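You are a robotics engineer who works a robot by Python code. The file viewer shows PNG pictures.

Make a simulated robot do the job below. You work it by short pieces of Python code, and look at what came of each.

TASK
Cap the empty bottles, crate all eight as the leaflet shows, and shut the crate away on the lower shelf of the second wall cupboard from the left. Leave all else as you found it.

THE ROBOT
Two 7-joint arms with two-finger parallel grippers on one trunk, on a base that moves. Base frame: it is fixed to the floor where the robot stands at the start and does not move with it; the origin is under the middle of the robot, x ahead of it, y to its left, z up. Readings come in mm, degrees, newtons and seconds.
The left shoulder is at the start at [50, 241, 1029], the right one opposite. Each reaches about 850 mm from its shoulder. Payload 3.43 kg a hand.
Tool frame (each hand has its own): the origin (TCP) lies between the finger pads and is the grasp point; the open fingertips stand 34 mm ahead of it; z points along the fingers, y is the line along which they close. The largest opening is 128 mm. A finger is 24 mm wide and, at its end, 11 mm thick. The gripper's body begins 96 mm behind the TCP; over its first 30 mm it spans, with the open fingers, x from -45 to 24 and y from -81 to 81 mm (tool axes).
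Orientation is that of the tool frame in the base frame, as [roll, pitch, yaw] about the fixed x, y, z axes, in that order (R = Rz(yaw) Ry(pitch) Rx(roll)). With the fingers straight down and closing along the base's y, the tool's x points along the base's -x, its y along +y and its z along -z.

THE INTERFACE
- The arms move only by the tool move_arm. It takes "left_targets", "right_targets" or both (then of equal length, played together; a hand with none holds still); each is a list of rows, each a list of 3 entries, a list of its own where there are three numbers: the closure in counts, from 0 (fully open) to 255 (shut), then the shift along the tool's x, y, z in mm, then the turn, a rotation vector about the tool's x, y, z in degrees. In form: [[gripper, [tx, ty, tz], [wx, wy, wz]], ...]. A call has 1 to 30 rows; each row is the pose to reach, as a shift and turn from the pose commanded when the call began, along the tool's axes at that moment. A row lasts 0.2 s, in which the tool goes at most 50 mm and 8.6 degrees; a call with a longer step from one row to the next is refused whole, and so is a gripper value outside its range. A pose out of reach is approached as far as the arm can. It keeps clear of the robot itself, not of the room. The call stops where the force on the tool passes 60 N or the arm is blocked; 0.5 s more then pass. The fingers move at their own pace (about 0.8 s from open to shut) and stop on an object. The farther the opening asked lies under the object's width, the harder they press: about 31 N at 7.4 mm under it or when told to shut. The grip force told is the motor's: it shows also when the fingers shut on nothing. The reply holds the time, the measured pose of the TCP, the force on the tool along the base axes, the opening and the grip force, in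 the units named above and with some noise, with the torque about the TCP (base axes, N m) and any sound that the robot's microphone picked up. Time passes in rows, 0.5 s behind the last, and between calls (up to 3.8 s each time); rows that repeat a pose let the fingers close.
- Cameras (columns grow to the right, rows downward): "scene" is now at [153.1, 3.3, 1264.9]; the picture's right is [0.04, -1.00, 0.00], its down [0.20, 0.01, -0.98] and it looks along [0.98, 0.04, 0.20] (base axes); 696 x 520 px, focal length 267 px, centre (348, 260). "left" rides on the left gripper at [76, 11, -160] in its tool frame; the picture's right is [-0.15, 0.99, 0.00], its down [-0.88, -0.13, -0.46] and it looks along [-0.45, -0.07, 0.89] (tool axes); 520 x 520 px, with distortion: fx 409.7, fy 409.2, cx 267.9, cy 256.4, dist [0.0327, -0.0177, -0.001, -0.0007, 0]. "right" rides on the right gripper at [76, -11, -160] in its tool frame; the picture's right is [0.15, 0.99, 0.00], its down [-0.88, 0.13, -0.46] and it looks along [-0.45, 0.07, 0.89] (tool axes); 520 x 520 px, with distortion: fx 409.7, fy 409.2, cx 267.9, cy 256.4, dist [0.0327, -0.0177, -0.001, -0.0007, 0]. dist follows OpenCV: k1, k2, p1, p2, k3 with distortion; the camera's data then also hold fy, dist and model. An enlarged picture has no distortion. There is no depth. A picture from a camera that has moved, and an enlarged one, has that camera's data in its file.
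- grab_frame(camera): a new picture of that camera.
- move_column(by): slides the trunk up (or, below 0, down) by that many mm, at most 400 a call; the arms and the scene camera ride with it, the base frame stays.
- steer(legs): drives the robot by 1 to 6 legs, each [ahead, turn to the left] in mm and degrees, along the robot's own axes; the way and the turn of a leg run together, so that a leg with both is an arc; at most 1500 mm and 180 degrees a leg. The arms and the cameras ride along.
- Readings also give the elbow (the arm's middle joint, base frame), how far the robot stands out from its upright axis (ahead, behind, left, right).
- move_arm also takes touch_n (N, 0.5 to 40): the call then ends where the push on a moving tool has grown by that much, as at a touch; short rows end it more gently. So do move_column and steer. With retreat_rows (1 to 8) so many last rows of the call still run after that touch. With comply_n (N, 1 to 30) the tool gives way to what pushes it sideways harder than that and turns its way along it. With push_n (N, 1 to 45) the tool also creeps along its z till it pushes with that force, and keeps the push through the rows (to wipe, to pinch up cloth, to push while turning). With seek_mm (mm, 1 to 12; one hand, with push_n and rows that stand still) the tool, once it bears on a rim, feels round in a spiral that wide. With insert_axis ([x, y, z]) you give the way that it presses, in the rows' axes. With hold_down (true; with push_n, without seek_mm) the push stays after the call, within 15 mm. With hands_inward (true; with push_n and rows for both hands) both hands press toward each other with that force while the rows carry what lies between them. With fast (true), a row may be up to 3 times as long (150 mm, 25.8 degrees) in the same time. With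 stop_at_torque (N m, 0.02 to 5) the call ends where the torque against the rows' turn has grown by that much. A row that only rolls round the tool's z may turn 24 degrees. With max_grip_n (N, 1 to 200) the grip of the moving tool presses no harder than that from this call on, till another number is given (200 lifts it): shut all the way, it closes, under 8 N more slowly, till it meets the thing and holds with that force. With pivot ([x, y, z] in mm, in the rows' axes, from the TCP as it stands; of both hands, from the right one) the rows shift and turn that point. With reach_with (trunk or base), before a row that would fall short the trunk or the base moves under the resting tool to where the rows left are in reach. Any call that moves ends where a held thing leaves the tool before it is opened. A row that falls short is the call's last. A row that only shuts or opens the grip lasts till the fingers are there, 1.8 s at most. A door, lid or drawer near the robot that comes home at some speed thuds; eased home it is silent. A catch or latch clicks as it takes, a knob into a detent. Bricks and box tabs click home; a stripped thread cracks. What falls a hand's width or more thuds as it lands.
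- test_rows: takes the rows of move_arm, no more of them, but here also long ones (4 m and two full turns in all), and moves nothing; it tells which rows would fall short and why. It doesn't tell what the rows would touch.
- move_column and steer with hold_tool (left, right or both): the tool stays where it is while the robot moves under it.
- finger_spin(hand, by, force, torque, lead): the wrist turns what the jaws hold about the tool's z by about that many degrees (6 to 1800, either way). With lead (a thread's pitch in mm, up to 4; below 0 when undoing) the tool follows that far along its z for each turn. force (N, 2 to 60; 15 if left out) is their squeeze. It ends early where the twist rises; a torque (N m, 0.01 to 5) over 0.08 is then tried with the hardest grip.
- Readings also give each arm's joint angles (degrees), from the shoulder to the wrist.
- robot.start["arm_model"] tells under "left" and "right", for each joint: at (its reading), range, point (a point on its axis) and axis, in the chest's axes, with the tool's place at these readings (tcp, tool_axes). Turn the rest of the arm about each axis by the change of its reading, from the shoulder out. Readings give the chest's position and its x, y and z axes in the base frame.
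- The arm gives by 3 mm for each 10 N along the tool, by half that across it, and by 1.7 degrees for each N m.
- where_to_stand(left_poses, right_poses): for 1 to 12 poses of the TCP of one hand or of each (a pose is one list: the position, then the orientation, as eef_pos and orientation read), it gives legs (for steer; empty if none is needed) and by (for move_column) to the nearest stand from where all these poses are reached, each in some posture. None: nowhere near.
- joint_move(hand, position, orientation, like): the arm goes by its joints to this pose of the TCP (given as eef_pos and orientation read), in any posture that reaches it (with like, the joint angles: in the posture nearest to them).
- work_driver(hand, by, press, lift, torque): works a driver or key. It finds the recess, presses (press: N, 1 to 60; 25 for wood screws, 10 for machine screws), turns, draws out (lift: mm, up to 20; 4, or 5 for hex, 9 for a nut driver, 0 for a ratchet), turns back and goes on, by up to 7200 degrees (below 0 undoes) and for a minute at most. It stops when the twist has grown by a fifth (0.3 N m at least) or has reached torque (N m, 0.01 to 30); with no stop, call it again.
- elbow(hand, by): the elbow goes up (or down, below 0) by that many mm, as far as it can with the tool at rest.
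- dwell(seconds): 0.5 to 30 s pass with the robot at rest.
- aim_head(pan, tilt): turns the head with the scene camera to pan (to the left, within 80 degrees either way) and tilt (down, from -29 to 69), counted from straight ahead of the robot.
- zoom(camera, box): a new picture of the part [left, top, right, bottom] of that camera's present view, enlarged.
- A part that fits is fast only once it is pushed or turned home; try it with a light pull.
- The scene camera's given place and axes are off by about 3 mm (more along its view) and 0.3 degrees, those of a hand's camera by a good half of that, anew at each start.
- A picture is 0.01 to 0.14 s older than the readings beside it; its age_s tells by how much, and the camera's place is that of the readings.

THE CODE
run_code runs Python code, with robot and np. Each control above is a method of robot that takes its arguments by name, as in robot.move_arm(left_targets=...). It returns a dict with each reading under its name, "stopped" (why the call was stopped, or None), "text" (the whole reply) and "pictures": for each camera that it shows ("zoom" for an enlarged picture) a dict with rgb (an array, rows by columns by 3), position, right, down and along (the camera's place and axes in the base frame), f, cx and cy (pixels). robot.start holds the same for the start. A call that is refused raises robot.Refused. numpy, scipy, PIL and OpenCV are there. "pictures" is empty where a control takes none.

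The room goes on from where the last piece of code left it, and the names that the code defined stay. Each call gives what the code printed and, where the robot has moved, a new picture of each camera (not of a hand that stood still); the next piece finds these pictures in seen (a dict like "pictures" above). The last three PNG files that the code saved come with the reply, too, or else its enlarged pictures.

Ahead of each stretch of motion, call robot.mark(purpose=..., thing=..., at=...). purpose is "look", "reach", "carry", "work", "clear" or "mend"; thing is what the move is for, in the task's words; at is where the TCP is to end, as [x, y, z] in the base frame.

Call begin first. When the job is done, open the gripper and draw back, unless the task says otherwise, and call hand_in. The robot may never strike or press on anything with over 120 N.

Request:
begin()

```text
The code runs in /workdir/runs/start0.
time_s: 0.0
left_eef_pos: [426.0, 209.4, 1000.0]
left_orientation: [179.9, 0.0, -180.0]
left_ft_force: [-0.2, 0.4, -0.2]
left_torque: [-0.01, -0.02, 0.01]
left_width: 127.6
left_finger_force: 0.0
left_joint angles: [106.5, 42.4, -73.4, 97.8, 107.4, -115.2, 61.1]
left_elbow: [279.4, 432.0, 1101.3]
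right_eef_pos: [444.1, -246.1, 999.2]
right_orientation: [-180.0, 0.1, 179.9]
right_ft_force: [0.3, 0.6, 0.3]
right_torque: [0.02, 0.01, 0.0]
right_width: 127.6
right_finger_force: 0.1
right_joint angles: [107.8, 45.9, -76.1, 94.0, -74.4, 115.2, -126.9]
right_elbow: [268.3, -449.8, 1103.4]
trunk travel left (down, up): [-200.0, 201.0]
robot x, y, heading: [-1.6, -0.0, 0.1]
stands out: [492.0, 280.0, 505.0, 519.0]
chest position: [-0.7, -0.2, 1028.7]
chest axes: [[1.0, 0.0, 0.0], [0.0, 1.0, 0.0], [0.0, 0.0, 1.0]]
head pan, tilt: [2.3, -11.5]
at 0 s; pictures: scene, right, left
```

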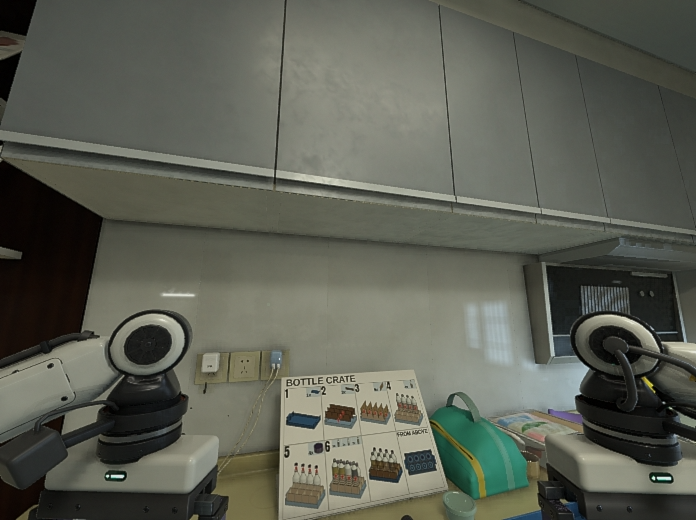

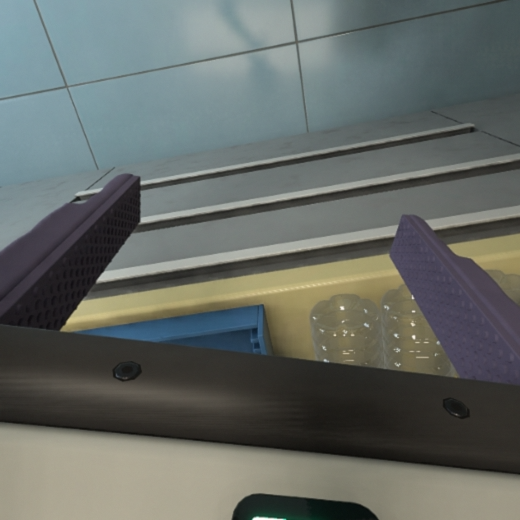

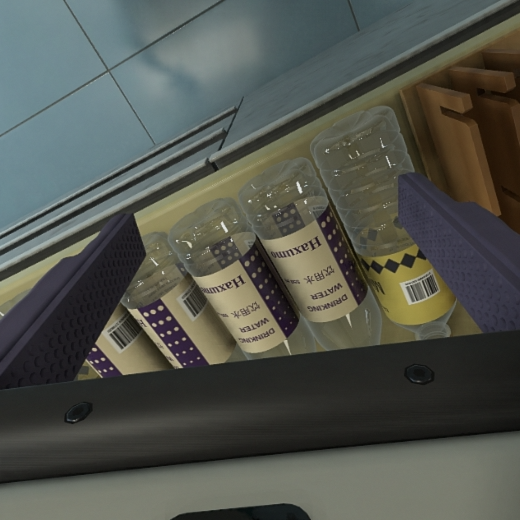

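```python
import json
s=robot.start
print({k:(v if k not in('pictures',) else None) for k,v in s.items() if k!='text'})
for k,p in s['pictures'].items():
    print(k,{a:b for a,b in p.items() if a!='rgb'})
r=robot.zoom(camera='scene',box=[270,360,460,520])
print(r['text'])
```

```text
{'stopped': None, 'time_s': 0.0, 'left_eef_pos': [426.0, 209.4, 1000.0], 'left_orientation': [179.9, 0.0, -180.0], 'left_ft_force': [-0.2, 0.4, -0.2], 'left_torque': [-0.01, -0.02, 0.01], 'left_width': 127.6, 'left_finger_force': 0.0, 'left_joint angles': [106.5, 42.4, -73.4, 97.8, 107.4, -115.2, 61.1], 'left_elbow': [279.4, 432.0, 1101.3], 'right_eef_pos': [444.1, -246.1, 999.2], 'right_orientation': [-180.0, 0.1, 179.9], 'right_ft_force': [0.3, 0.6, 0.3], 'right_torque': [0.02, 0.01, 0.0], 'right_width': 127.6, 'right_finger_force': 0.1, 'right_joint angles': [107.8, 45.9, -76.1, 94.0, -74.4, 115.2, -126.9], 'right_elbow': [268.3, -449.8, 1103.4], 'trunk travel left (down, up)': [-200.0, 201.0], 'robot x, y, heading': [-1.6, -0.0, 0.1], 'stands out': [492.0, 280.0, 505.0, 519.0], 'chest position': [-0.7, -0.2, 1028.7], 'chest axes': [[1.0, 0.0, 0.0], [0.0, 1.0, 0.0], [0.0, 0.0, 1.0]], 'head pan, tilt': [2.3, -11.5], 'pictures': None, 'arm_model': {'left': {'at': [106.52, 42.44, -73.37, 97.84, 107.4, -115.17, 61.15], 'range': [[-66.0, 170.0], [-23.0, 147.0], [-147.0, 147.0], [2.0, 144.0], [-164.0, 164.0], [-115.0, 115.0], [-172.0, 172.0]], 'point': [[50.0, 176.7, 0.0], [50.0, 241.1, 0.0], [115.8, 303.9, 19.5], [280.1, 436.2, 74.2], [337.5, 371.5, 120.5], [426.7, 209.9, 207.2], [426.7, 209.9, 152.2]], 'axis': [[0.0, -1.0, 0.0], [-0.2844, 0.0, 0.9587], [-0.7075, -0.6748, -0.2099], [0.4576, -0.2112, -0.8637], [-0.4369, 0.7926, -0.4253], [-0.8758, -0.4827, 0.0002], [0.0001, 0.0001, 1.0]], 'slides':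 [False, False, False, False, False, False, False], 'tcp': [426.6, 209.8, -28.8], 'tool_axes': [[-1.0, -0.0002, 0.0001], [-0.0002, 1.0, -0.0001], [-0.0001, -0.0001, -1.0]]}, 'right': {'at': [107.8, 45.91, -76.15, 93.96, -74.43, 115.16, -126.88], 'range': [[-66.0, 170.0], [-23.0, 147.0], [-147.0, 147.0], [2.0, 144.0], [-164.0, 164.0], [-115.0, 115.0], [-172.0, 172.0]], 'point': [[50.0, -176.8, 0.0], [50.0, -241.2, 0.0], [111.6, -308.0, 19.8], [267.2, -450.3, 74.8], [333.4, -394.3, 120.5], [444.3, -246.7, 207.2], [444.3, -246.6, 152.2]], 'axis': [[0.0, -1.0, 0.0], [0.3057, 0.0, -0.9521], [0.6624, -0.7183, 0.2127], [-0.4606, -0.1666, 0.8718], [0.5437, 0.7235, 0.4254], [-0.7995, 0.6006, 0.0002], [0.0, 0.0003, -1.0]], 'slides': [False, False, False, False, False, False, False], 'tcp': [444.3, -246.6, -28.8], 'tool_axes': [[-1.0, 0.0007, 0.0], [0.0007, 1.0, 0.0003], [0.0, 0.0003, -1.0]]}}}
scene {'position': array([ 153.1,    3.3, 1264.9]), 'right': array([ 0.0396, -0.9992,  0.    ]), 'down': array([ 0.1998,  0.0079, -0.9798]), 'along': array([0.979 , 0.0388, 0.1999]), 'f': 266.7, 'cx': 348.0, 'cy': 260.0, 'age_s': 0.03}
right {'position': array([ 369.4, -258.3, 1160.3]), 'right': array([-0.1456,  0.9893,  0.001 ]), 'down': array([0.8804, 0.1291, 0.4563]), 'along': array([ 0.4513,  0.0673, -0.8898]), 'f': 409.7, 'cx': 267.9, 'cy': 256.4, 'fy': 409.2, 'dist': array([ 0.0327, -0.0177, -0.001 , -0.0007,  0.    ]), 'model': 'radial', 'age_s': 0.036}
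left {'position': array([ 350.7,  221.1, 1157.3]), 'right': array([ 1.471e-01,  9.892e-01, -5.000e-04]), 'down': array([ 0.8805, -0.1307,  0.4556]), 'along': array([ 0.4506, -0.0675, -0.8902]), 'f': 409.7, 'cx': 267.9, 'cy': 256.4, 'fy': 409.2, 'dist': array([ 0.0327, -0.0177, -0.001 , -0.0007,  0.    ]), 'model': 'radial', 'age_s': 0.035}
3.25 times; it has an f, cx and cy of its own
at 0 s; pictures: 002_zoom.png
```

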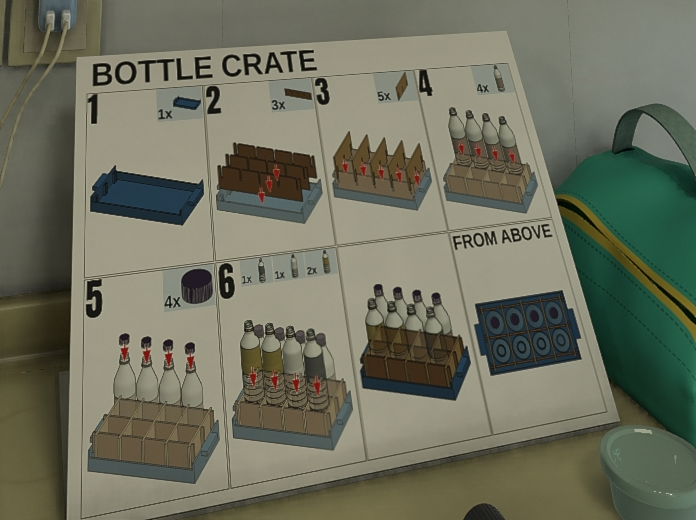

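```python
from PIL import Image
import cv2
def save(p,name,scale=1):
    im=Image.fromarray(p['rgb'] if isinstance(p,dict) else p)
    if scale!=1: im=im.resize((int(im.width*scale),int(im.height*scale)),Image.LANCZOS)
    im.save(name)
Z={}
for n,b in dict(a=[278,378,366,444],b=[345,368,433,434],c=[278,432,378,520]).items():
    r=robot.zoom(camera='scene',box=b); Z[n]=r['pictures']['zoom']; save(Z[n],f'z{n}.png',1.5)
```

```text
at 0 s; pictures: za.png, zb.png, zc.png
```

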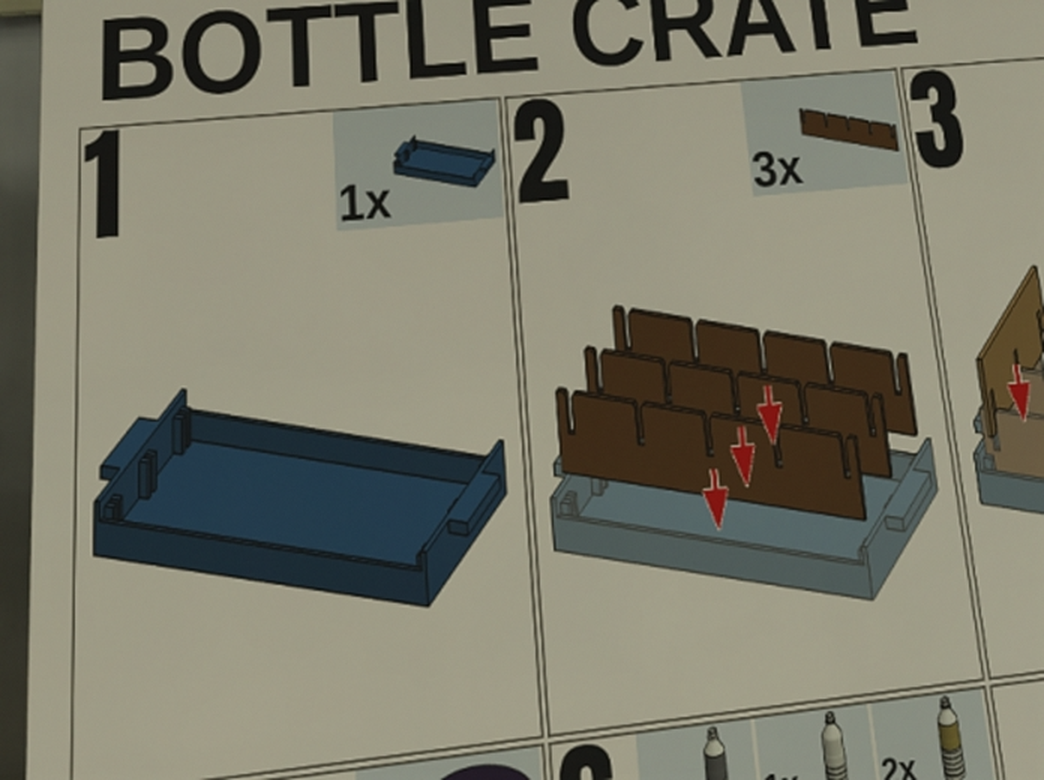

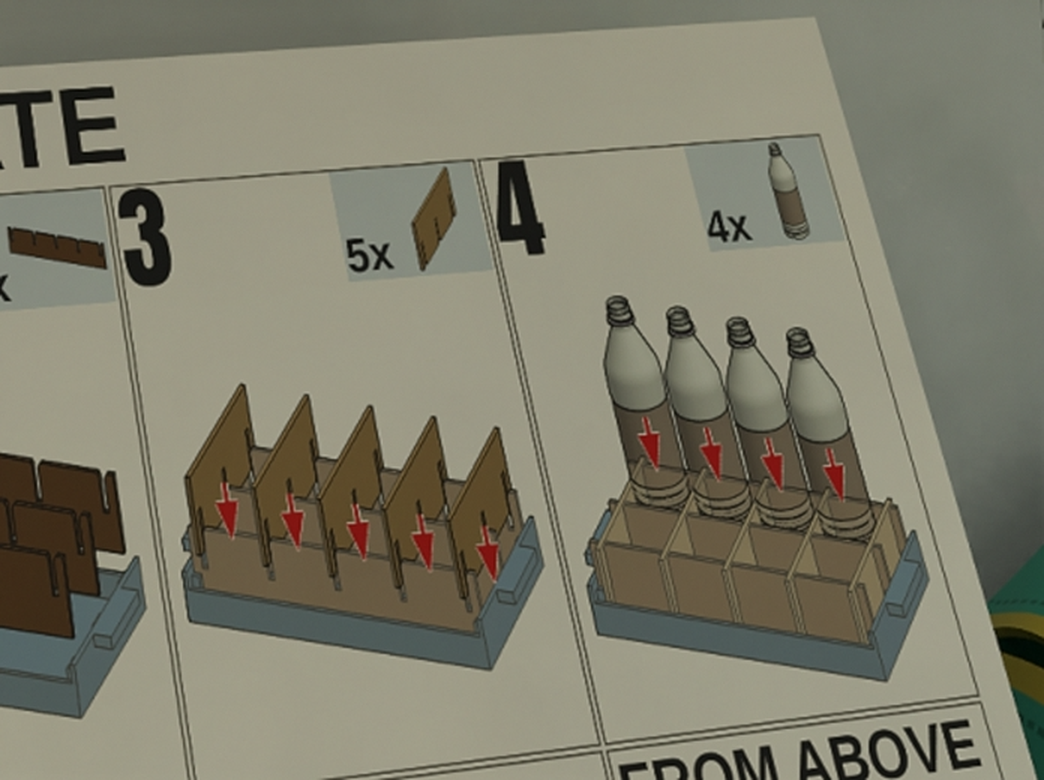

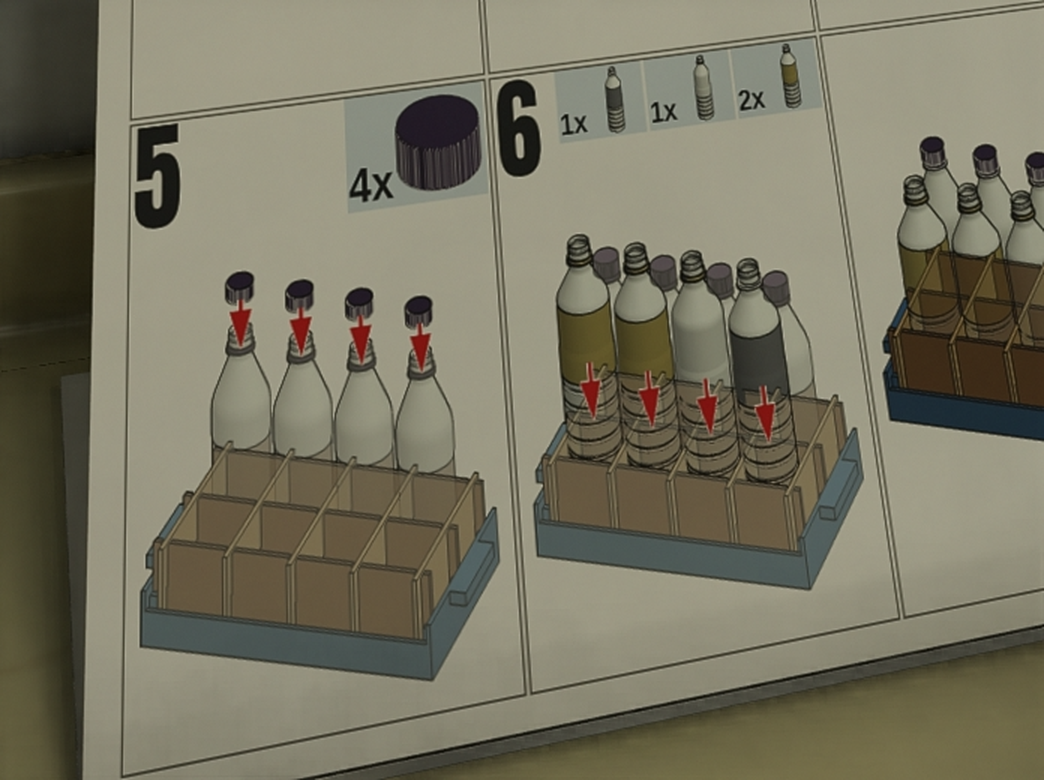

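```python
r=robot.zoom(camera='scene',box=[362,420,450,500]); Z['d']=r['pictures']['zoom']; save(Z['d'],'zd.png',1.5)
r=robot.zoom(camera='scene',box=[322,432,382,500]); Z['e']=r['pictures']['zoom']; save(Z['e'],'ze.png',1.5)
S0=robot.grab_frame(camera='scene')['pictures']['scene']
robot.mark(purpose='look',thing='counter with bottles and crate',at=[426,209,1000])
r=robot.aim_head(pan=0,tilt=40); print(r['text'])
```

```text
time_s: 1.6
left_eef_pos: [426.0, 209.4, 1000.0]
left_orientation: [179.9, 0.0, -180.0]
left_ft_force: [-0.2, -0.9, 0.2]
left_torque: [-0.03, 0.02, 0.02]
left_width: 127.6
left_finger_force: 0.0
left_joint angles: [106.5, 42.4, -73.4, 97.8, 107.4, -115.2, 61.1]
left_elbow: [279.4, 432.0, 1101.3]
right_eef_pos: [444.1, -246.1, 999.2]
right_orientation: [-180.0, 0.1, 179.9]
right_ft_force: [0.7, -0.2, 0.4]
right_torque: [0.0, 0.03, 0.02]
right_width: 127.6
right_finger_force: 0.1
right_joint angles: [107.8, 45.9, -76.1, 94.0, -74.4, 115.2, -126.9]
right_elbow: [268.3, -449.8, 1103.4]
trunk travel left (down, up): [-200.0, 201.0]
robot x, y, heading: [-1.6, -0.0, 0.1]
stands out: [492.0, 280.0, 505.0, 519.0]
chest position: [-0.7, -0.2, 1028.6]
chest axes: [[1.0, 0.0, 0.0], [0.0, 1.0, 0.0], [0.0, 0.0, 1.0]]
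head pan, tilt: [0.0, 40.1]
at 2 s; pictures: scene, zd.png, ze.png
```

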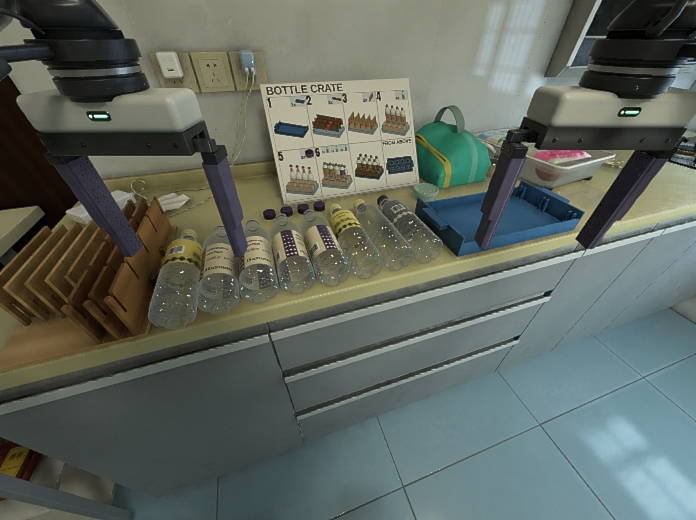

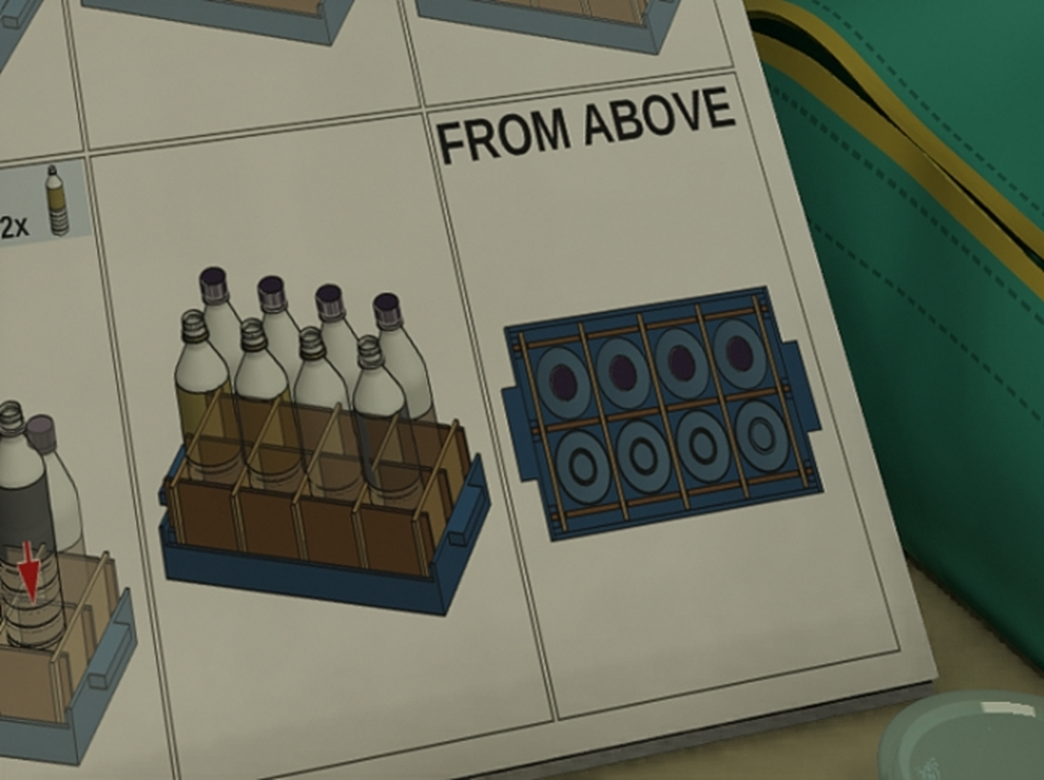

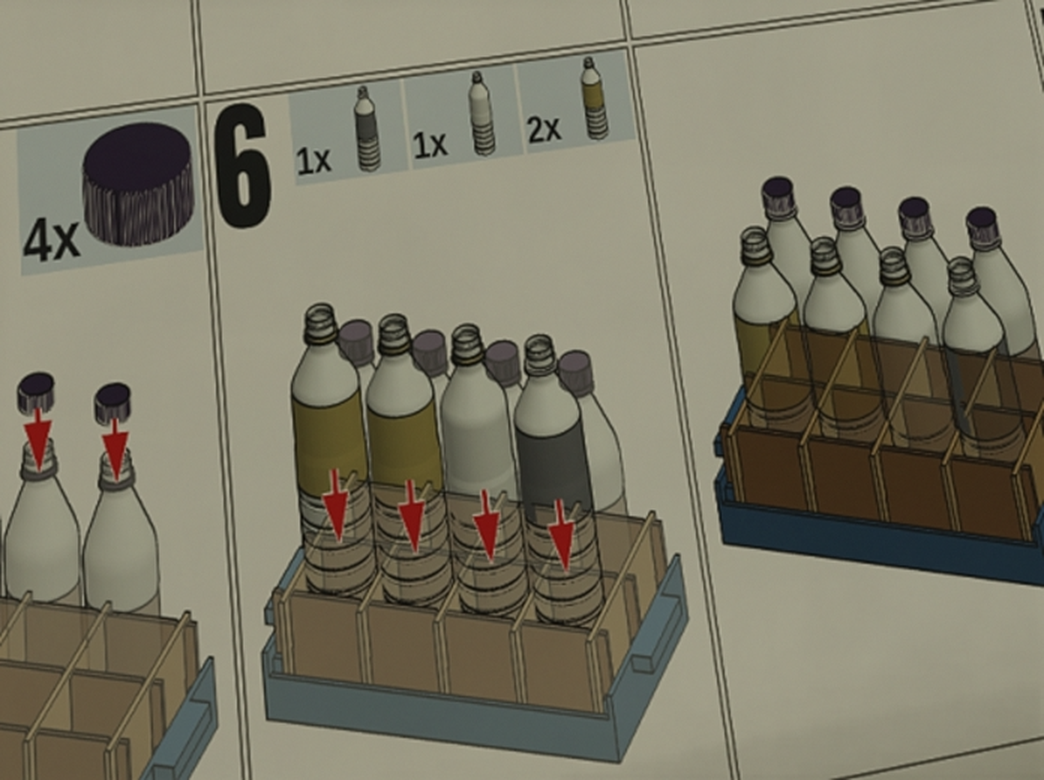

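```python
S1=seen['scene']; print({a:b for a,b in S1.items() if a!='rgb'})
def zm(cam,box,name,scale=1.5):
    r=robot.zoom(camera=cam,box=box); p=r['pictures']['zoom']; Z[name]=p; save(p,name+'.png',scale); return p
zm('scene',[0,190,200,380],'rack1')
zm('scene',[140,175,450,340],'bott1')
zm('scene',[400,150,610,290],'tray1')
```

```text
{'position': array([ 1.5500e+02, -1.0000e-01,  1.1837e+03]), 'right': array([-4.e-04, -1.e+00,  0.e+00]), 'down': array([-6.435e-01,  2.000e-04, -7.655e-01]), 'along': array([ 7.655e-01, -3.000e-04, -6.435e-01]), 'f': 266.7, 'cx': 348.0, 'cy': 260.0, 'age_s': 0.022}
at 2 s; pictures: rack1.png, bott1.png, tray1.png
```

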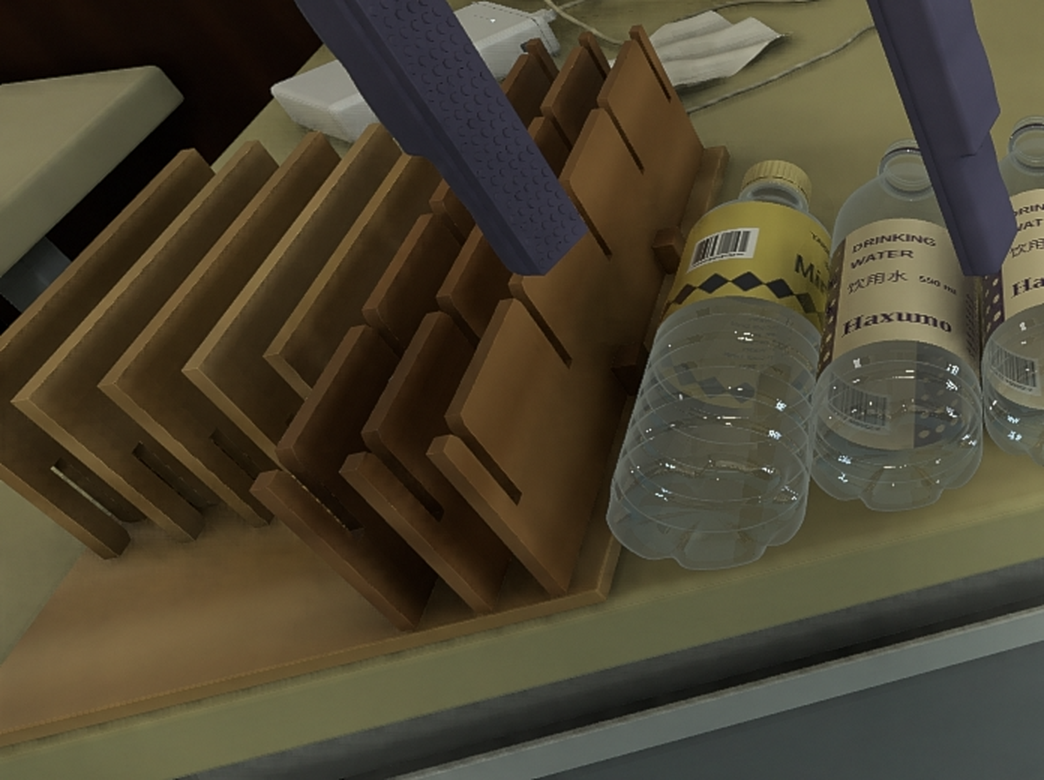

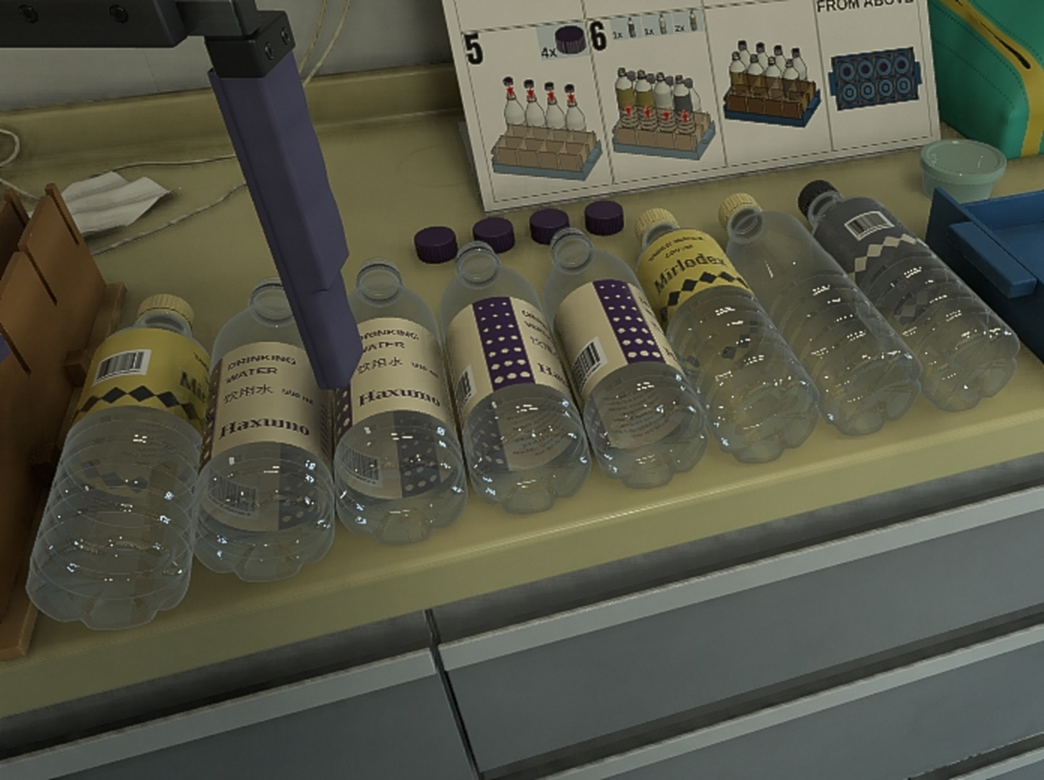

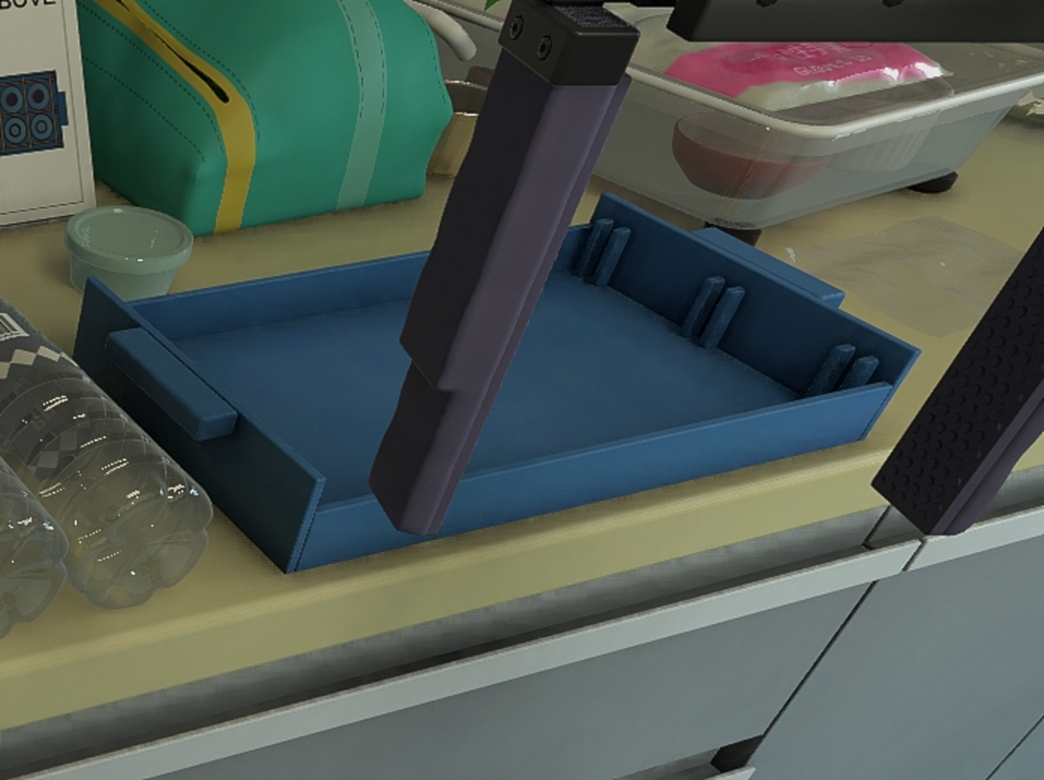

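```python
from scipy.spatial.transform import Rotation as Rot
np.set_printoptions(precision=1,suppress=True,linewidth=150)
def camR(p): return np.array([p['right'],p['down'],p['along']],float).T
def ray(p,u,v):
    fy=p.get('fy',p['f'])
    if 'dist' in p and p['dist'] is not None:
        K=np.array([[p['f'],0,p['cx']],[0,fy,p['cy']],[0,0,1.]])
        x,y=cv2.undistortPoints(np.array([[[u,v]]],float),K,np.array(p['dist'],float))[0,0]
    else: x,y=(u-p['cx'])/p['f'],(v-p['cy'])/fy
    d=camR(p)@np.array([x,y,1.]); return np.array(p['position'],float),d/np.linalg.norm(d)
def proj(p,P):
    P=np.atleast_2d(np.array(P,float)); q=(P-np.array(p['position']))@camR(p)
    x,y=q[:,0]/q[:,2],q[:,1]/q[:,2]
    if 'dist' in p and p['dist'] is not None:
        k1,k2,p1,p2,k3=p['dist']; r2=x*x+y*y; c=1+k1*r2+k2*r2*r2+k3*r2**3
        x,y=x*c+2*p1*x*y+p2*(r2+2*x*x), y*c+p1*(r2+2*y*y)+2*p2*x*y
    return np.c_[x*p['f']+p['cx'],y*p.get('fy',p['f'])+p['cy']]
def atz(p,u,v,z):
    o,d=ray(p,u,v); return o+d*(z-o[2])/d[2]
def atplane(p,u,v,P0,n):
    o,d=ray(p,u,v); return o+d*((np.array(P0)-o)@n)/(d@n)
def tri(*obs):
    A=np.zeros((3,3));b=np.zeros(3);rs=[]
    for p,u,v in obs:
        o,d=ray(p,u,v);M=np.eye(3)-np.outer(d,d);A+=M;b+=M@o;rs.append((o,M))
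    X=np.linalg.solve(A,b); return X,[round(float(np.linalg.norm(M@(X-o))),1) for o,M in rs]
L0=robot.grab_frame(camera='left')['pictures']['left']; R0=robot.grab_frame(camera='right')['pictures']['right']
zm('right',[180,220,400,400],'r0a')
zm('left',[340,10,520,230],'l0a')
print({a:b for a,b in Z['r0a'].items() if a!='rgb'},Z['r0a']['rgb'].shape)
```

```text
{'position': array([ 369.4, -258.3, 1160.3]), 'right': array([-0.1,  1. ,  0. ]), 'down': array([0.9, 0.1, 0.5]), 'along': array([ 0.5,  0.1, -0.9]), 'f': 970.7, 'cx': 207.7, 'cy': 133.2, 'age_s': 0.029} (520, 520, 3)
at 2 s; pictures: r0a.png, l0a.png
```

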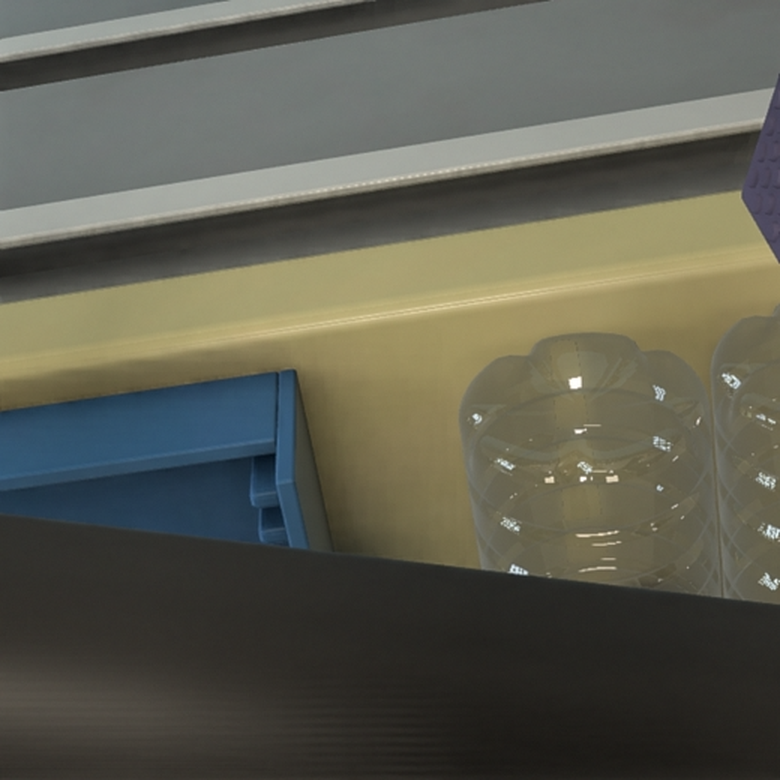

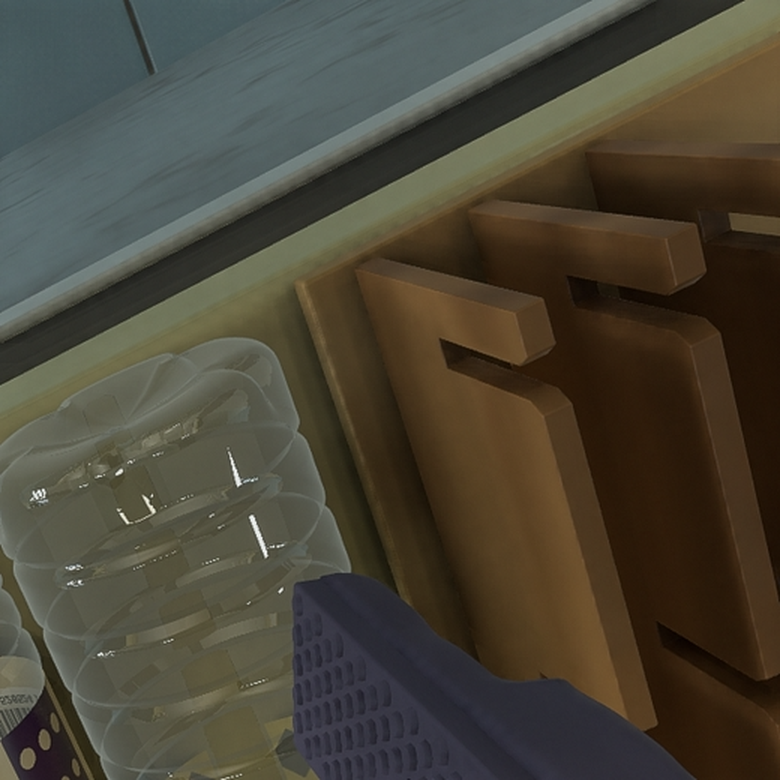

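```python
def o(name,u,v,s=1.5): return (Z[name],u/s,v/s)
print('tray near-left bottom',tri(o('tray1',286,572),o('r0a',296,369)))
print('tray near-left top',tri(o('tray1',316,480),o('r0a',294,485)))
print('rack base corner top',tri(o('rack1',603,594),o('l0a',297,283)))
print('div1 top near, right face',tri(o('rack1',428,453),o('l0a',514,309)))
print('div1 bottom near, right face',tri(o('rack1',561,594),o('l0a',356,269)))
print('div1 slot bottom',tri(o('rack1',515,503),o('l0a',441,339)))
print('div2 top near, right face',tri(o('rack1',355,473),o('l0a',667,234)))
```

```text
tray near-left bottom (array([ 588.8, -230.1,  828.8]), [0.5, 0.5])
tray near-left top (array([ 590.7, -230.1,  875.6]), [1.1, 1.1])
rack base corner top (array([395.4, 311.8, 830. ]), [1.5, 1.5])
div1 top near, right face (array([391.4, 322.3, 915.5]), [0.4, 0.4])
div1 bottom near, right face (array([393.3, 323.2, 834.1]), [0.6, 0.6])
div1 slot bottom (array([402.7, 325.3, 874.8]), [1.2, 1.2])
div2 top near, right face (array([385.3, 345.3, 912. ]), [0.9, 0.9])
at 2 s; pictures: none, as the robot has not moved
```

```python
H=828
def az(name,u,v,z,s=1.5): return atz(Z[name],u/s,v/s,z)
print('tray bottom corners',az('tray1',286,572,H),az('tray1',863,440,H))
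print('tray top corners',[az('tray1',*q,H+47) for q in[(316,480),(921,351),(603,193),(89,278)]])
print('edge',az('bott1',0,680,H),az('bott1',1044,420,H),az('tray1',1000,432,H))
print('caps',[az('bott1',*q,H+16) for q in[(435,237),(493,227),(549,219),(604,211)]])
print('bottle base',[az('bott1',*q,H+32) for q in[(110,565),(265,520),(402,485),(527,455),(647,430),(760,405),(865,380),(965,357)]])
print('bottle mouths',[az('bott1',*q,H+32) for q in[(168,308),(270,290),(378,270),(476,253),(568,240),(655,220),(737,203),(815,191)]])
print('leaflet bottom',az('bott1',485,211,H),az('bott1',940,140,H))
print('back wall strip',az('bott1',0,172,H),az('bott1',450,120,H))
print('jar',az('tray1',130,235,H+40))
# leaflet top corners and socket, from the two head poses
print(tri((S0,281,377),(S1,260,85)),tri((S0,414,370),(S1,408,78)))
```

```text
tray bottom corners [ 589.2 -230.8  828. ] [ 689.3 -540.   828. ]
tray top corners [array([ 590. , -230.7,  875. ]), array([ 692.1, -542.9,  875. ]), array([ 867.4, -483.9,  875. ]), array([ 764.7, -174.7,  875. ])]
edge [382.1 313.8 828. ] [ 558.  -205.8  828. ] [ 696.2 -611.   828. ]
caps [array([746.7, 198.2, 844. ]), array([761.7, 157.5, 844. ]), array([774.1, 116.5, 844. ]), array([786.9,  75.1, 844. ])]
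bottle base [array([421.4, 270.8, 860. ]), array([449. , 209.9, 860. ]), array([472.5, 149.8, 860. ]), array([494.3,  90.2, 860. ]), array([513.7,  28.5, 860. ]), array([534.4, -33.3, 860. ]), array([556.4, -94.7, 860. ]), array([ 578.1, -157. ,  860. ])]
bottle mouths [array([629.6, 338.6, 860. ]), array([650.4, 281.3, 860. ]), array([674.8, 217.4, 860. ]), array([696.9, 155.4, 860. ]), array([714.6,  93.6, 860. ]), array([743.4,  33. , 860. ]), array([769.6, -27.9, 860. ]), array([789. , -88.8, 860. ])]
leaflet bottom [816.7 176.1 828. ] [ 953.9 -224.5  828. ]
back wall strip [887.7 615.5 828. ] [1000.1  243.8  828. ]
jar [ 828.7 -211.   868. ]
(array([ 975. ,  229.4, 1086.2]), [1.9, 1.9]) (array([1052. , -168.4, 1093.5]), [0.5, 0.5])
at 2 s; pictures: none, as the robot has not moved
```

```python
TH=np.radians(18.3)
A_=np.array([np.cos(TH),np.sin(TH),0]);B_=np.array([-np.sin(TH),np.cos(TH),0]);Z_=np.array([0,0,1.])
CM=np.array([A_,B_,Z_]).T
def toC(P): return np.array(P,float)@CM
def toW(P): return np.array(P,float)@CM.T
for q in [(104,218),(300,234),(525,253)]: print('underside at wall',toC(atplane(S0,*q,toW([1050,0,0]),A_)))
for z in (1450,1470,1490):
  print(z,[toC(atz(S0,*q,z)) for q in [(0,158),(275,190),(453,213),(537,223),(607,231)]])
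print('tray',[toC(az('tray1',*q,H+47)) for q in[(316,480),(921,351),(603,193),(89,278)]])
print('caps',[toC(az('bott1',*q,H+16)) for q in[(435,237),(493,227),(549,219),(604,211)]])
print('mouths',[toC(az('bott1',*q,H+32)) for q in[(168,308),(270,290),(378,270),(476,253),(568,240),(655,220),(737,203),(815,191)]])
print('long div',[toC(az('rack1',*q,915)) for q in[(435,445),(640,28),(348,462),(588,35),(258,482),(535,42)]])
print('short div',[toC(az('rack1',*q,915)) for q in[(270,355),(190,370),(107,385),(20,402),(385,128),(318,135),(255,145),(187,152)]])
save(S0,'S0.png',2)
```

```text
underside at wall [1050.   434.4 1539.9]
underside at wall [1050.  -130.6 1539.4]
underside at wall [ 1050.  -1132.8  1535.5]
1450 [array([ 542.1,  278.7, 1450. ]), array([ 537.9,  -42.1, 1450. ]), array([ 543.4, -362.5, 1450. ]), array([ 542.9, -565.2, 1450. ]), array([ 540.6, -768.5, 1450. ])]
1470 [array([ 584.9,  313.6, 1470. ]), array([ 580.2,  -41.8, 1470. ]), array([ 586.3, -396.8, 1470. ]), array([ 585.7, -621.5, 1470. ]), array([ 583.2, -846.7, 1470. ])]
1490 [array([ 627.6,  348.6, 1490. ]), array([ 622.5,  -41.5, 1490. ]), array([ 629.2, -431.1, 1490. ]), array([ 628.5, -677.7, 1490. ]), array([ 625.8, -924.9, 1490. ])]
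tray [array([ 487.7, -404.2,  875. ]), array([ 486.6, -732.8,  875. ]), array([ 671.6, -731.7,  875. ]), array([ 671.1, -406. ,  875. ])]
caps [array([771.2, -46.3, 844. ]), array([772.7, -89.7, 844. ]), array([ 771.6, -132.5,  844. ]), array([ 770.7, -175.8,  844. ])]
mouths [array([704.1, 123.8, 860. ]), array([705.8,  62.8, 860. ]), array([709. ,  -5.5, 860. ]), array([710.5, -71.2, 860. ]), array([ 707.9, -135.5,  860. ]), array([ 716.2, -202.1,  860. ]), array([ 721.9, -268.1,  860. ]), array([ 721.2, -332. ,  860. ])]
long div [array([476.6, 183. , 915. ]), array([785.5, 181. , 915. ]), array([476.9, 206.9, 915. ]), array([785.1, 205.3, 915. ]), array([476. , 230.5, 915. ]), array([784.9, 229.6, 915. ])]
short div [array([544.5, 253.3, 915. ]), array([544.2, 276.4, 915. ]), array([544.2, 299.8, 915. ]), array([543.4, 323.3, 915. ]), array([710.4, 271.8, 915. ]), array([712.9, 298.6, 915. ]), array([711.8, 322. , 915. ]), array([714.4, 348.2, 915. ])]
at 2 s; pictures: S0.png
```

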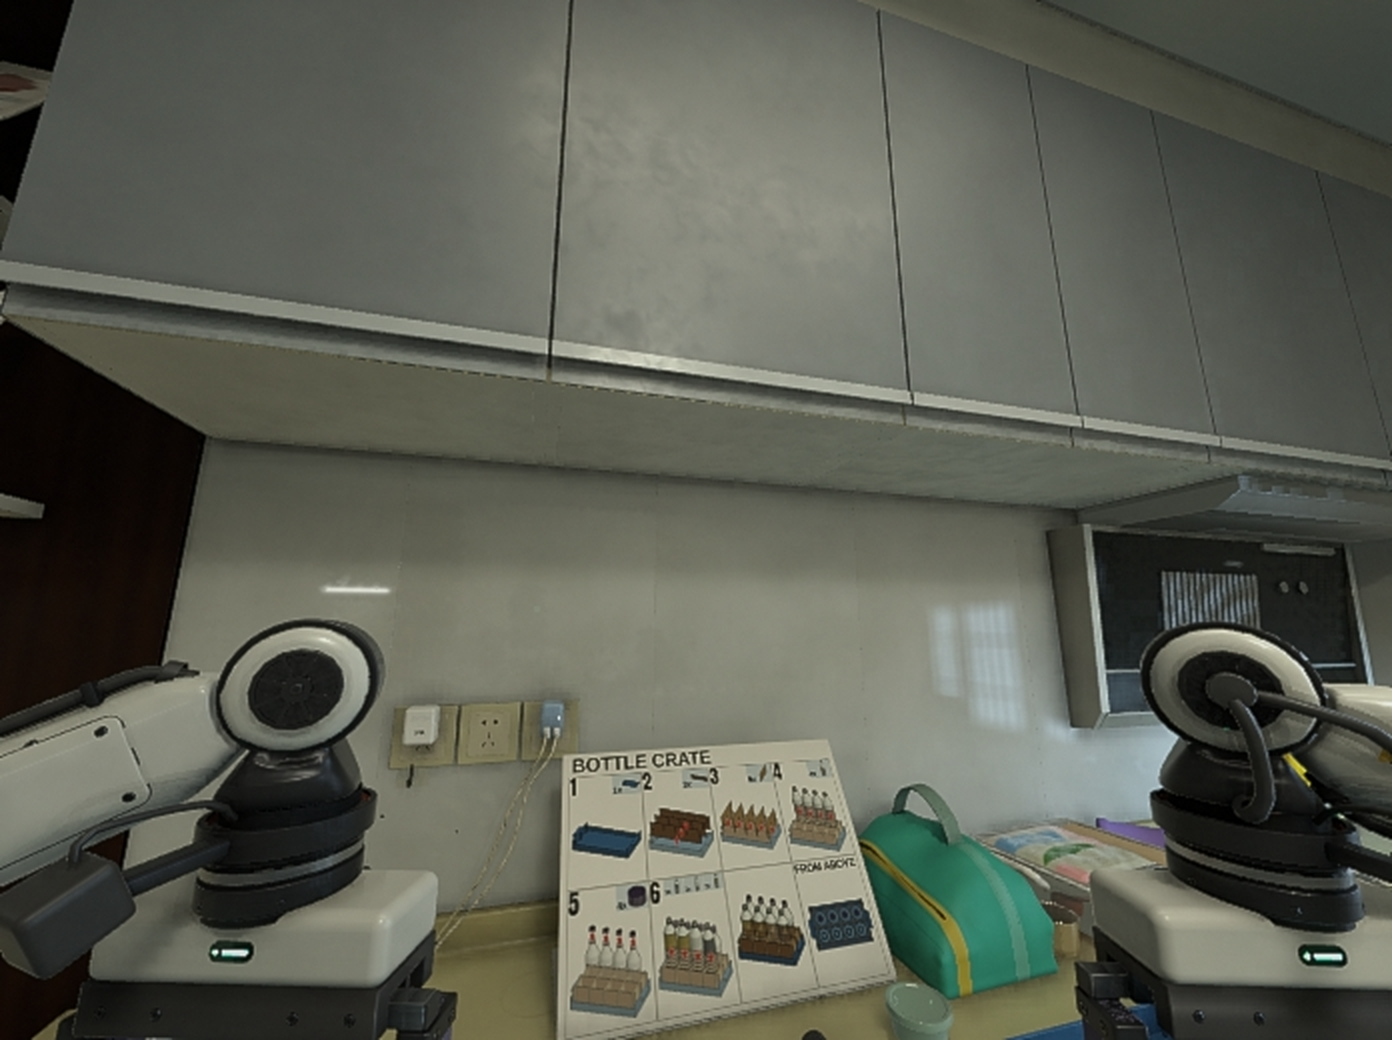

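```python
robot.mark(purpose='look',thing='floor between base and counter',at=[426,209,1000])
r=robot.aim_head(pan=0,tilt=68)
S2=r['pictures']['scene'] if r['pictures'] else robot.grab_frame(camera='scene')['pictures']['scene']
print({a:b for a,b in S2.items() if a!='rgb'})
save(S2,'S2.png',2)
```

```text
{'position': array([ 126.9,   -0.1, 1148.4]), 'right': array([-0., -1.,  0.]), 'down': array([-0.9,  0. , -0.4]), 'along': array([ 0.4, -0. , -0.9]), 'f': 266.7, 'cx': 348.0, 'cy': 260.0, 'age_s': 0.046}
at 3 s; pictures: scene, S2.png
```

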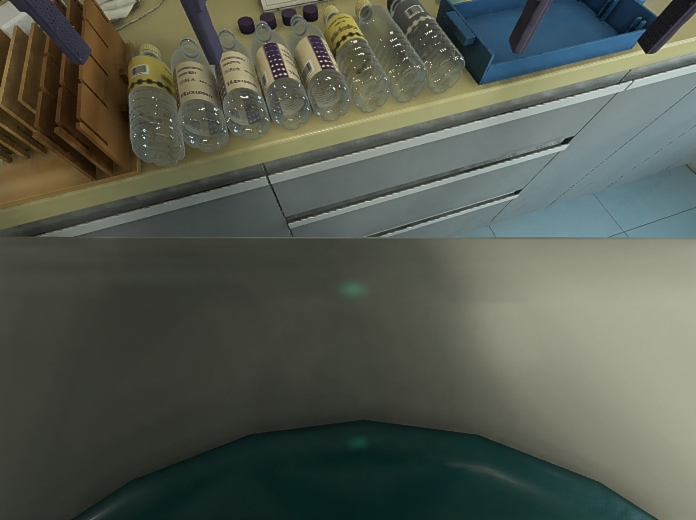

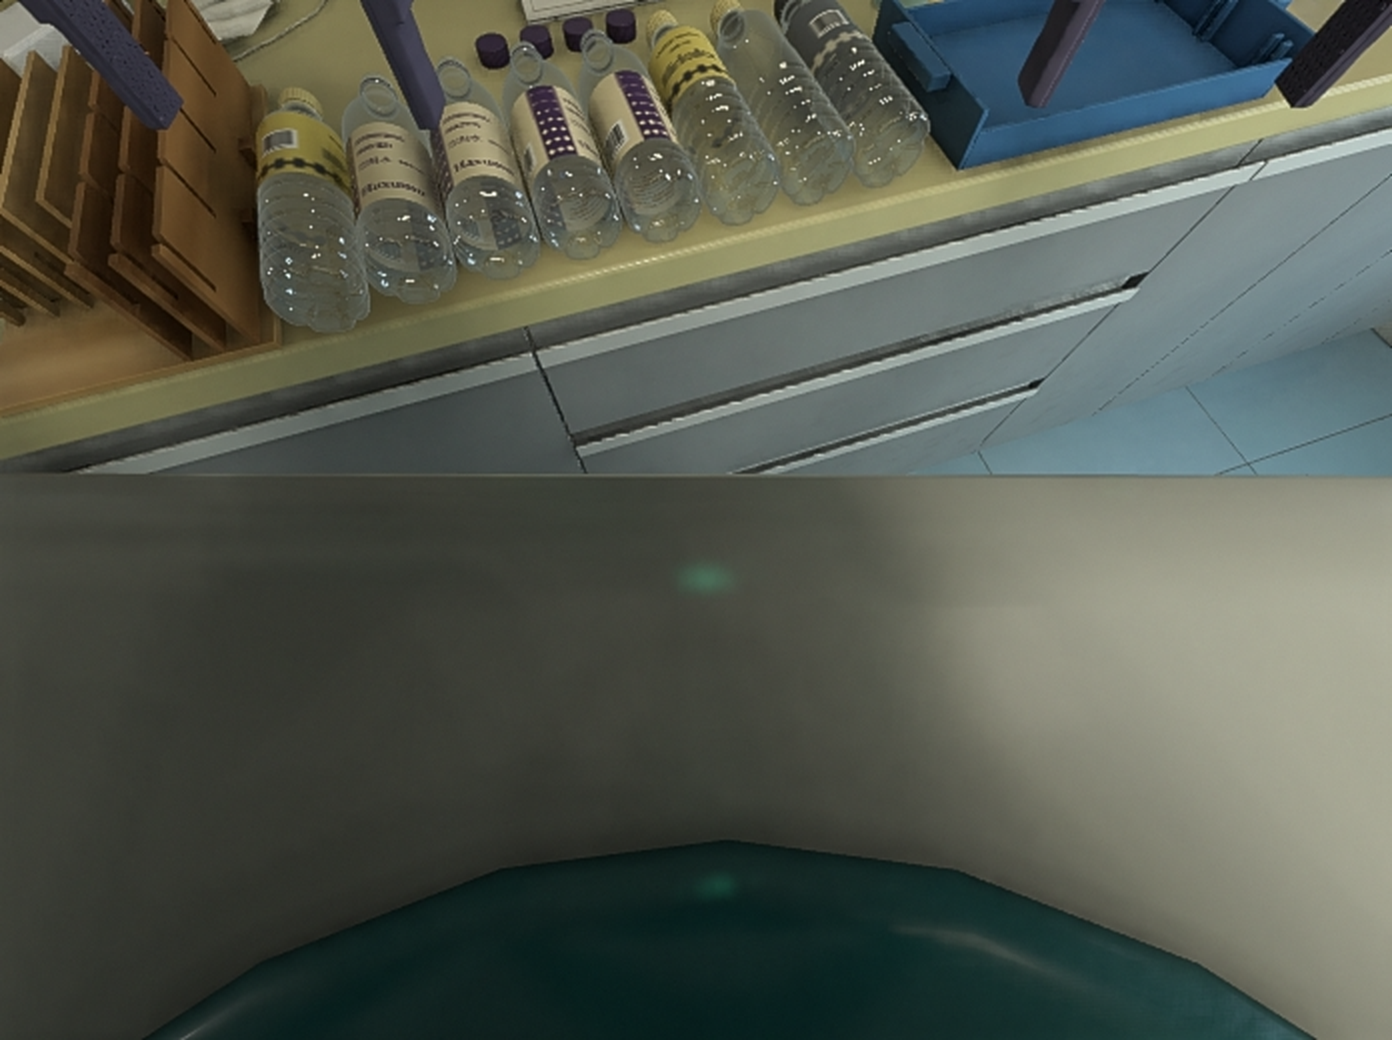

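```python
from scipy.optimize import least_squares
AM=robot.start['arm_model']
def rotm(ax,ang):
    x,y,z=ax;c,s=np.cos(ang),np.sin(ang);C=1-c
    return np.array([[c+x*x*C,x*y*C-z*s,x*z*C+y*s],[y*x*C+z*s,c+y*y*C,y*z*C-x*s],[z*x*C-y*s,z*y*C+x*s,c+z*z*C]])
ARM={h:dict(q0=np.array(AM[h]['at']),P=np.array(AM[h]['point']),ax=np.array([np.array(a)/np.linalg.norm(a) for a in AM[h]['axis']]),lo=np.array(AM[h]['range'])[:,0],hi=np.array(AM[h]['range'])[:,1],tcp=np.array(AM[h]['tcp']),R=np.array(AM[h]['tool_axes']).T) for h in('left','right')}
def fk(h,q,full=False):
    m=ARM[h];R=np.eye(3);t=np.zeros(3);pts=[];axs=[]
    for i in range(7):
        pts.append(R@m['P'][i]+t);axs.append(R@m['ax'][i])
        Ri=rotm(m['ax'][i],np.radians(q[i]-m['q0'][i])); t=t+R@(m['P'][i]-Ri@m['P'][i]); R=R@Ri
    p=R@m['tcp']+t; Rt=R@m['R']
    return (p,Rt,np.array(pts),np.array(axs)) if full else (p,Rt)
def ik(h,p,R,q0,iters=80,marg=2):
    m=ARM[h];q=np.array(q0,float)
    for it in range(iters):
        pp,RR,pts,axs=fk(h,q,True)
        e=np.r_[p-pp,Rot.from_matrix(R@RR.T).as_rotvec()*200]
        if np.linalg.norm(e)<0.2:break
        J=np.vstack([np.cross(axs,pp-pts).T,axs.T*200])
        act=np.ones(7,bool)
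        for k in range(3):
            Ja=J*act; dq=np.degrees(Ja.T@np.linalg.solve(Ja@Ja.T+np.eye(6)*100,e))
            bad=((q<=m['lo']+marg)&(dq<0))|((q>=m['hi']-marg)&(dq>0))
            if not (bad&act).any():break
            act&=~bad
        s=np.abs(dq).max()
        if s>15:dq*=15/s
        q=np.clip(q+dq,m['lo']+marg,m['hi']-marg)
    return q,np.linalg.norm(e)
def Rz(d): return Rot.from_euler('z',d,degrees=True).as_matrix()
def Ry(d): return Rot.from_euler('y',d,degrees=True).as_matrix()
def Rx(d): return Rot.from_euler('x',d,degrees=True).as_matrix()
DOWN=np.diag([-1.,1,-1])
def ikC(h,st,p,R,q0):
    # st = a,b,heading(rel. to counter),chest z ; p,R in counter frame
    Rb=Rz(st[2]); return ik(h,Rb.T@(np.array(p,float)-[st[0],st[1],st[3]]),Rb.T@R,q0)
for h in ARM:
    P=ARM[h]['P']; print(np.linalg.norm(P[3]-P[1]),np.linalg.norm(P[5]-P[3]),np.linalg.norm(P[5]-P[1]))
    q=ARM[h]['q0'].copy();q[3]=2;pp=fk(h,q,True)[2];print('max',np.linalg.norm(pp[5]-pp[1]))
    q[3]=20;pp=fk(h,q,True)[2];print('20',np.linalg.norm(pp[5]-pp[1]))
    q[3]=144;pp=fk(h,q,True)[2];print('min',np.linalg.norm(pp[5]-pp[1]))
def eul(R): return Rot.from_matrix(R).as_euler('xyz',degrees=True)
def poseW(p,R): return list(toW(p))+list(eul(CM@R))
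ps=[poseW([630,183,920],DOWN),poseW([603,348,920],DOWN),poseW([603,348,1040],DOWN),poseW([651,-568,920],Rz(-90)@DOWN),poseW([555,-712,920],DOWN),poseW([555,-712,1020],DOWN)]
r=robot.where_to_stand(left_poses=[[float(x) for x in p] for p in ps]);print(r['text'])
```

```text
310.6696959795081 300.65303923293374 431.054718104326
max 610.618226594269
20 607.69178360185
min 226.73450095800646
310.6343348697951 300.5779932064222 445.45996453104516
max 610.5036349990365
20 607.591785859021
min 226.7783216563849
legs: None
by: None
at 3 s; pictures: scene
```

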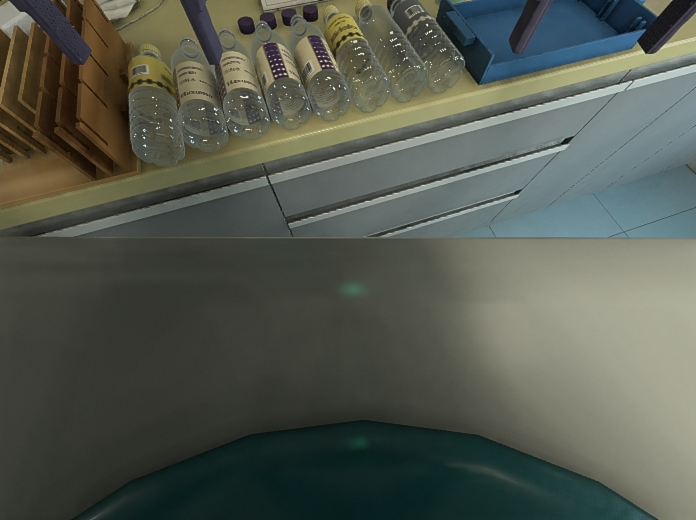

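```python
robot.mark(purpose='look',thing='room to the right before driving',at=[444,-246,999])
r=robot.aim_head(pan=-75,tilt=25)
S3=r['pictures']['scene']
print({a:b for a,b in S3.items() if a!='rgb'})
save(S3,'S3.png',2)
```

```text
Traceback (most recent call last):
  File "code11", line 4, in <module>
    S3=r['pictures']['scene']
       ~~~~~~~~~~~~~^^^^^^^^^
KeyError: 'scene'
at 5 s; pictures: scene
```

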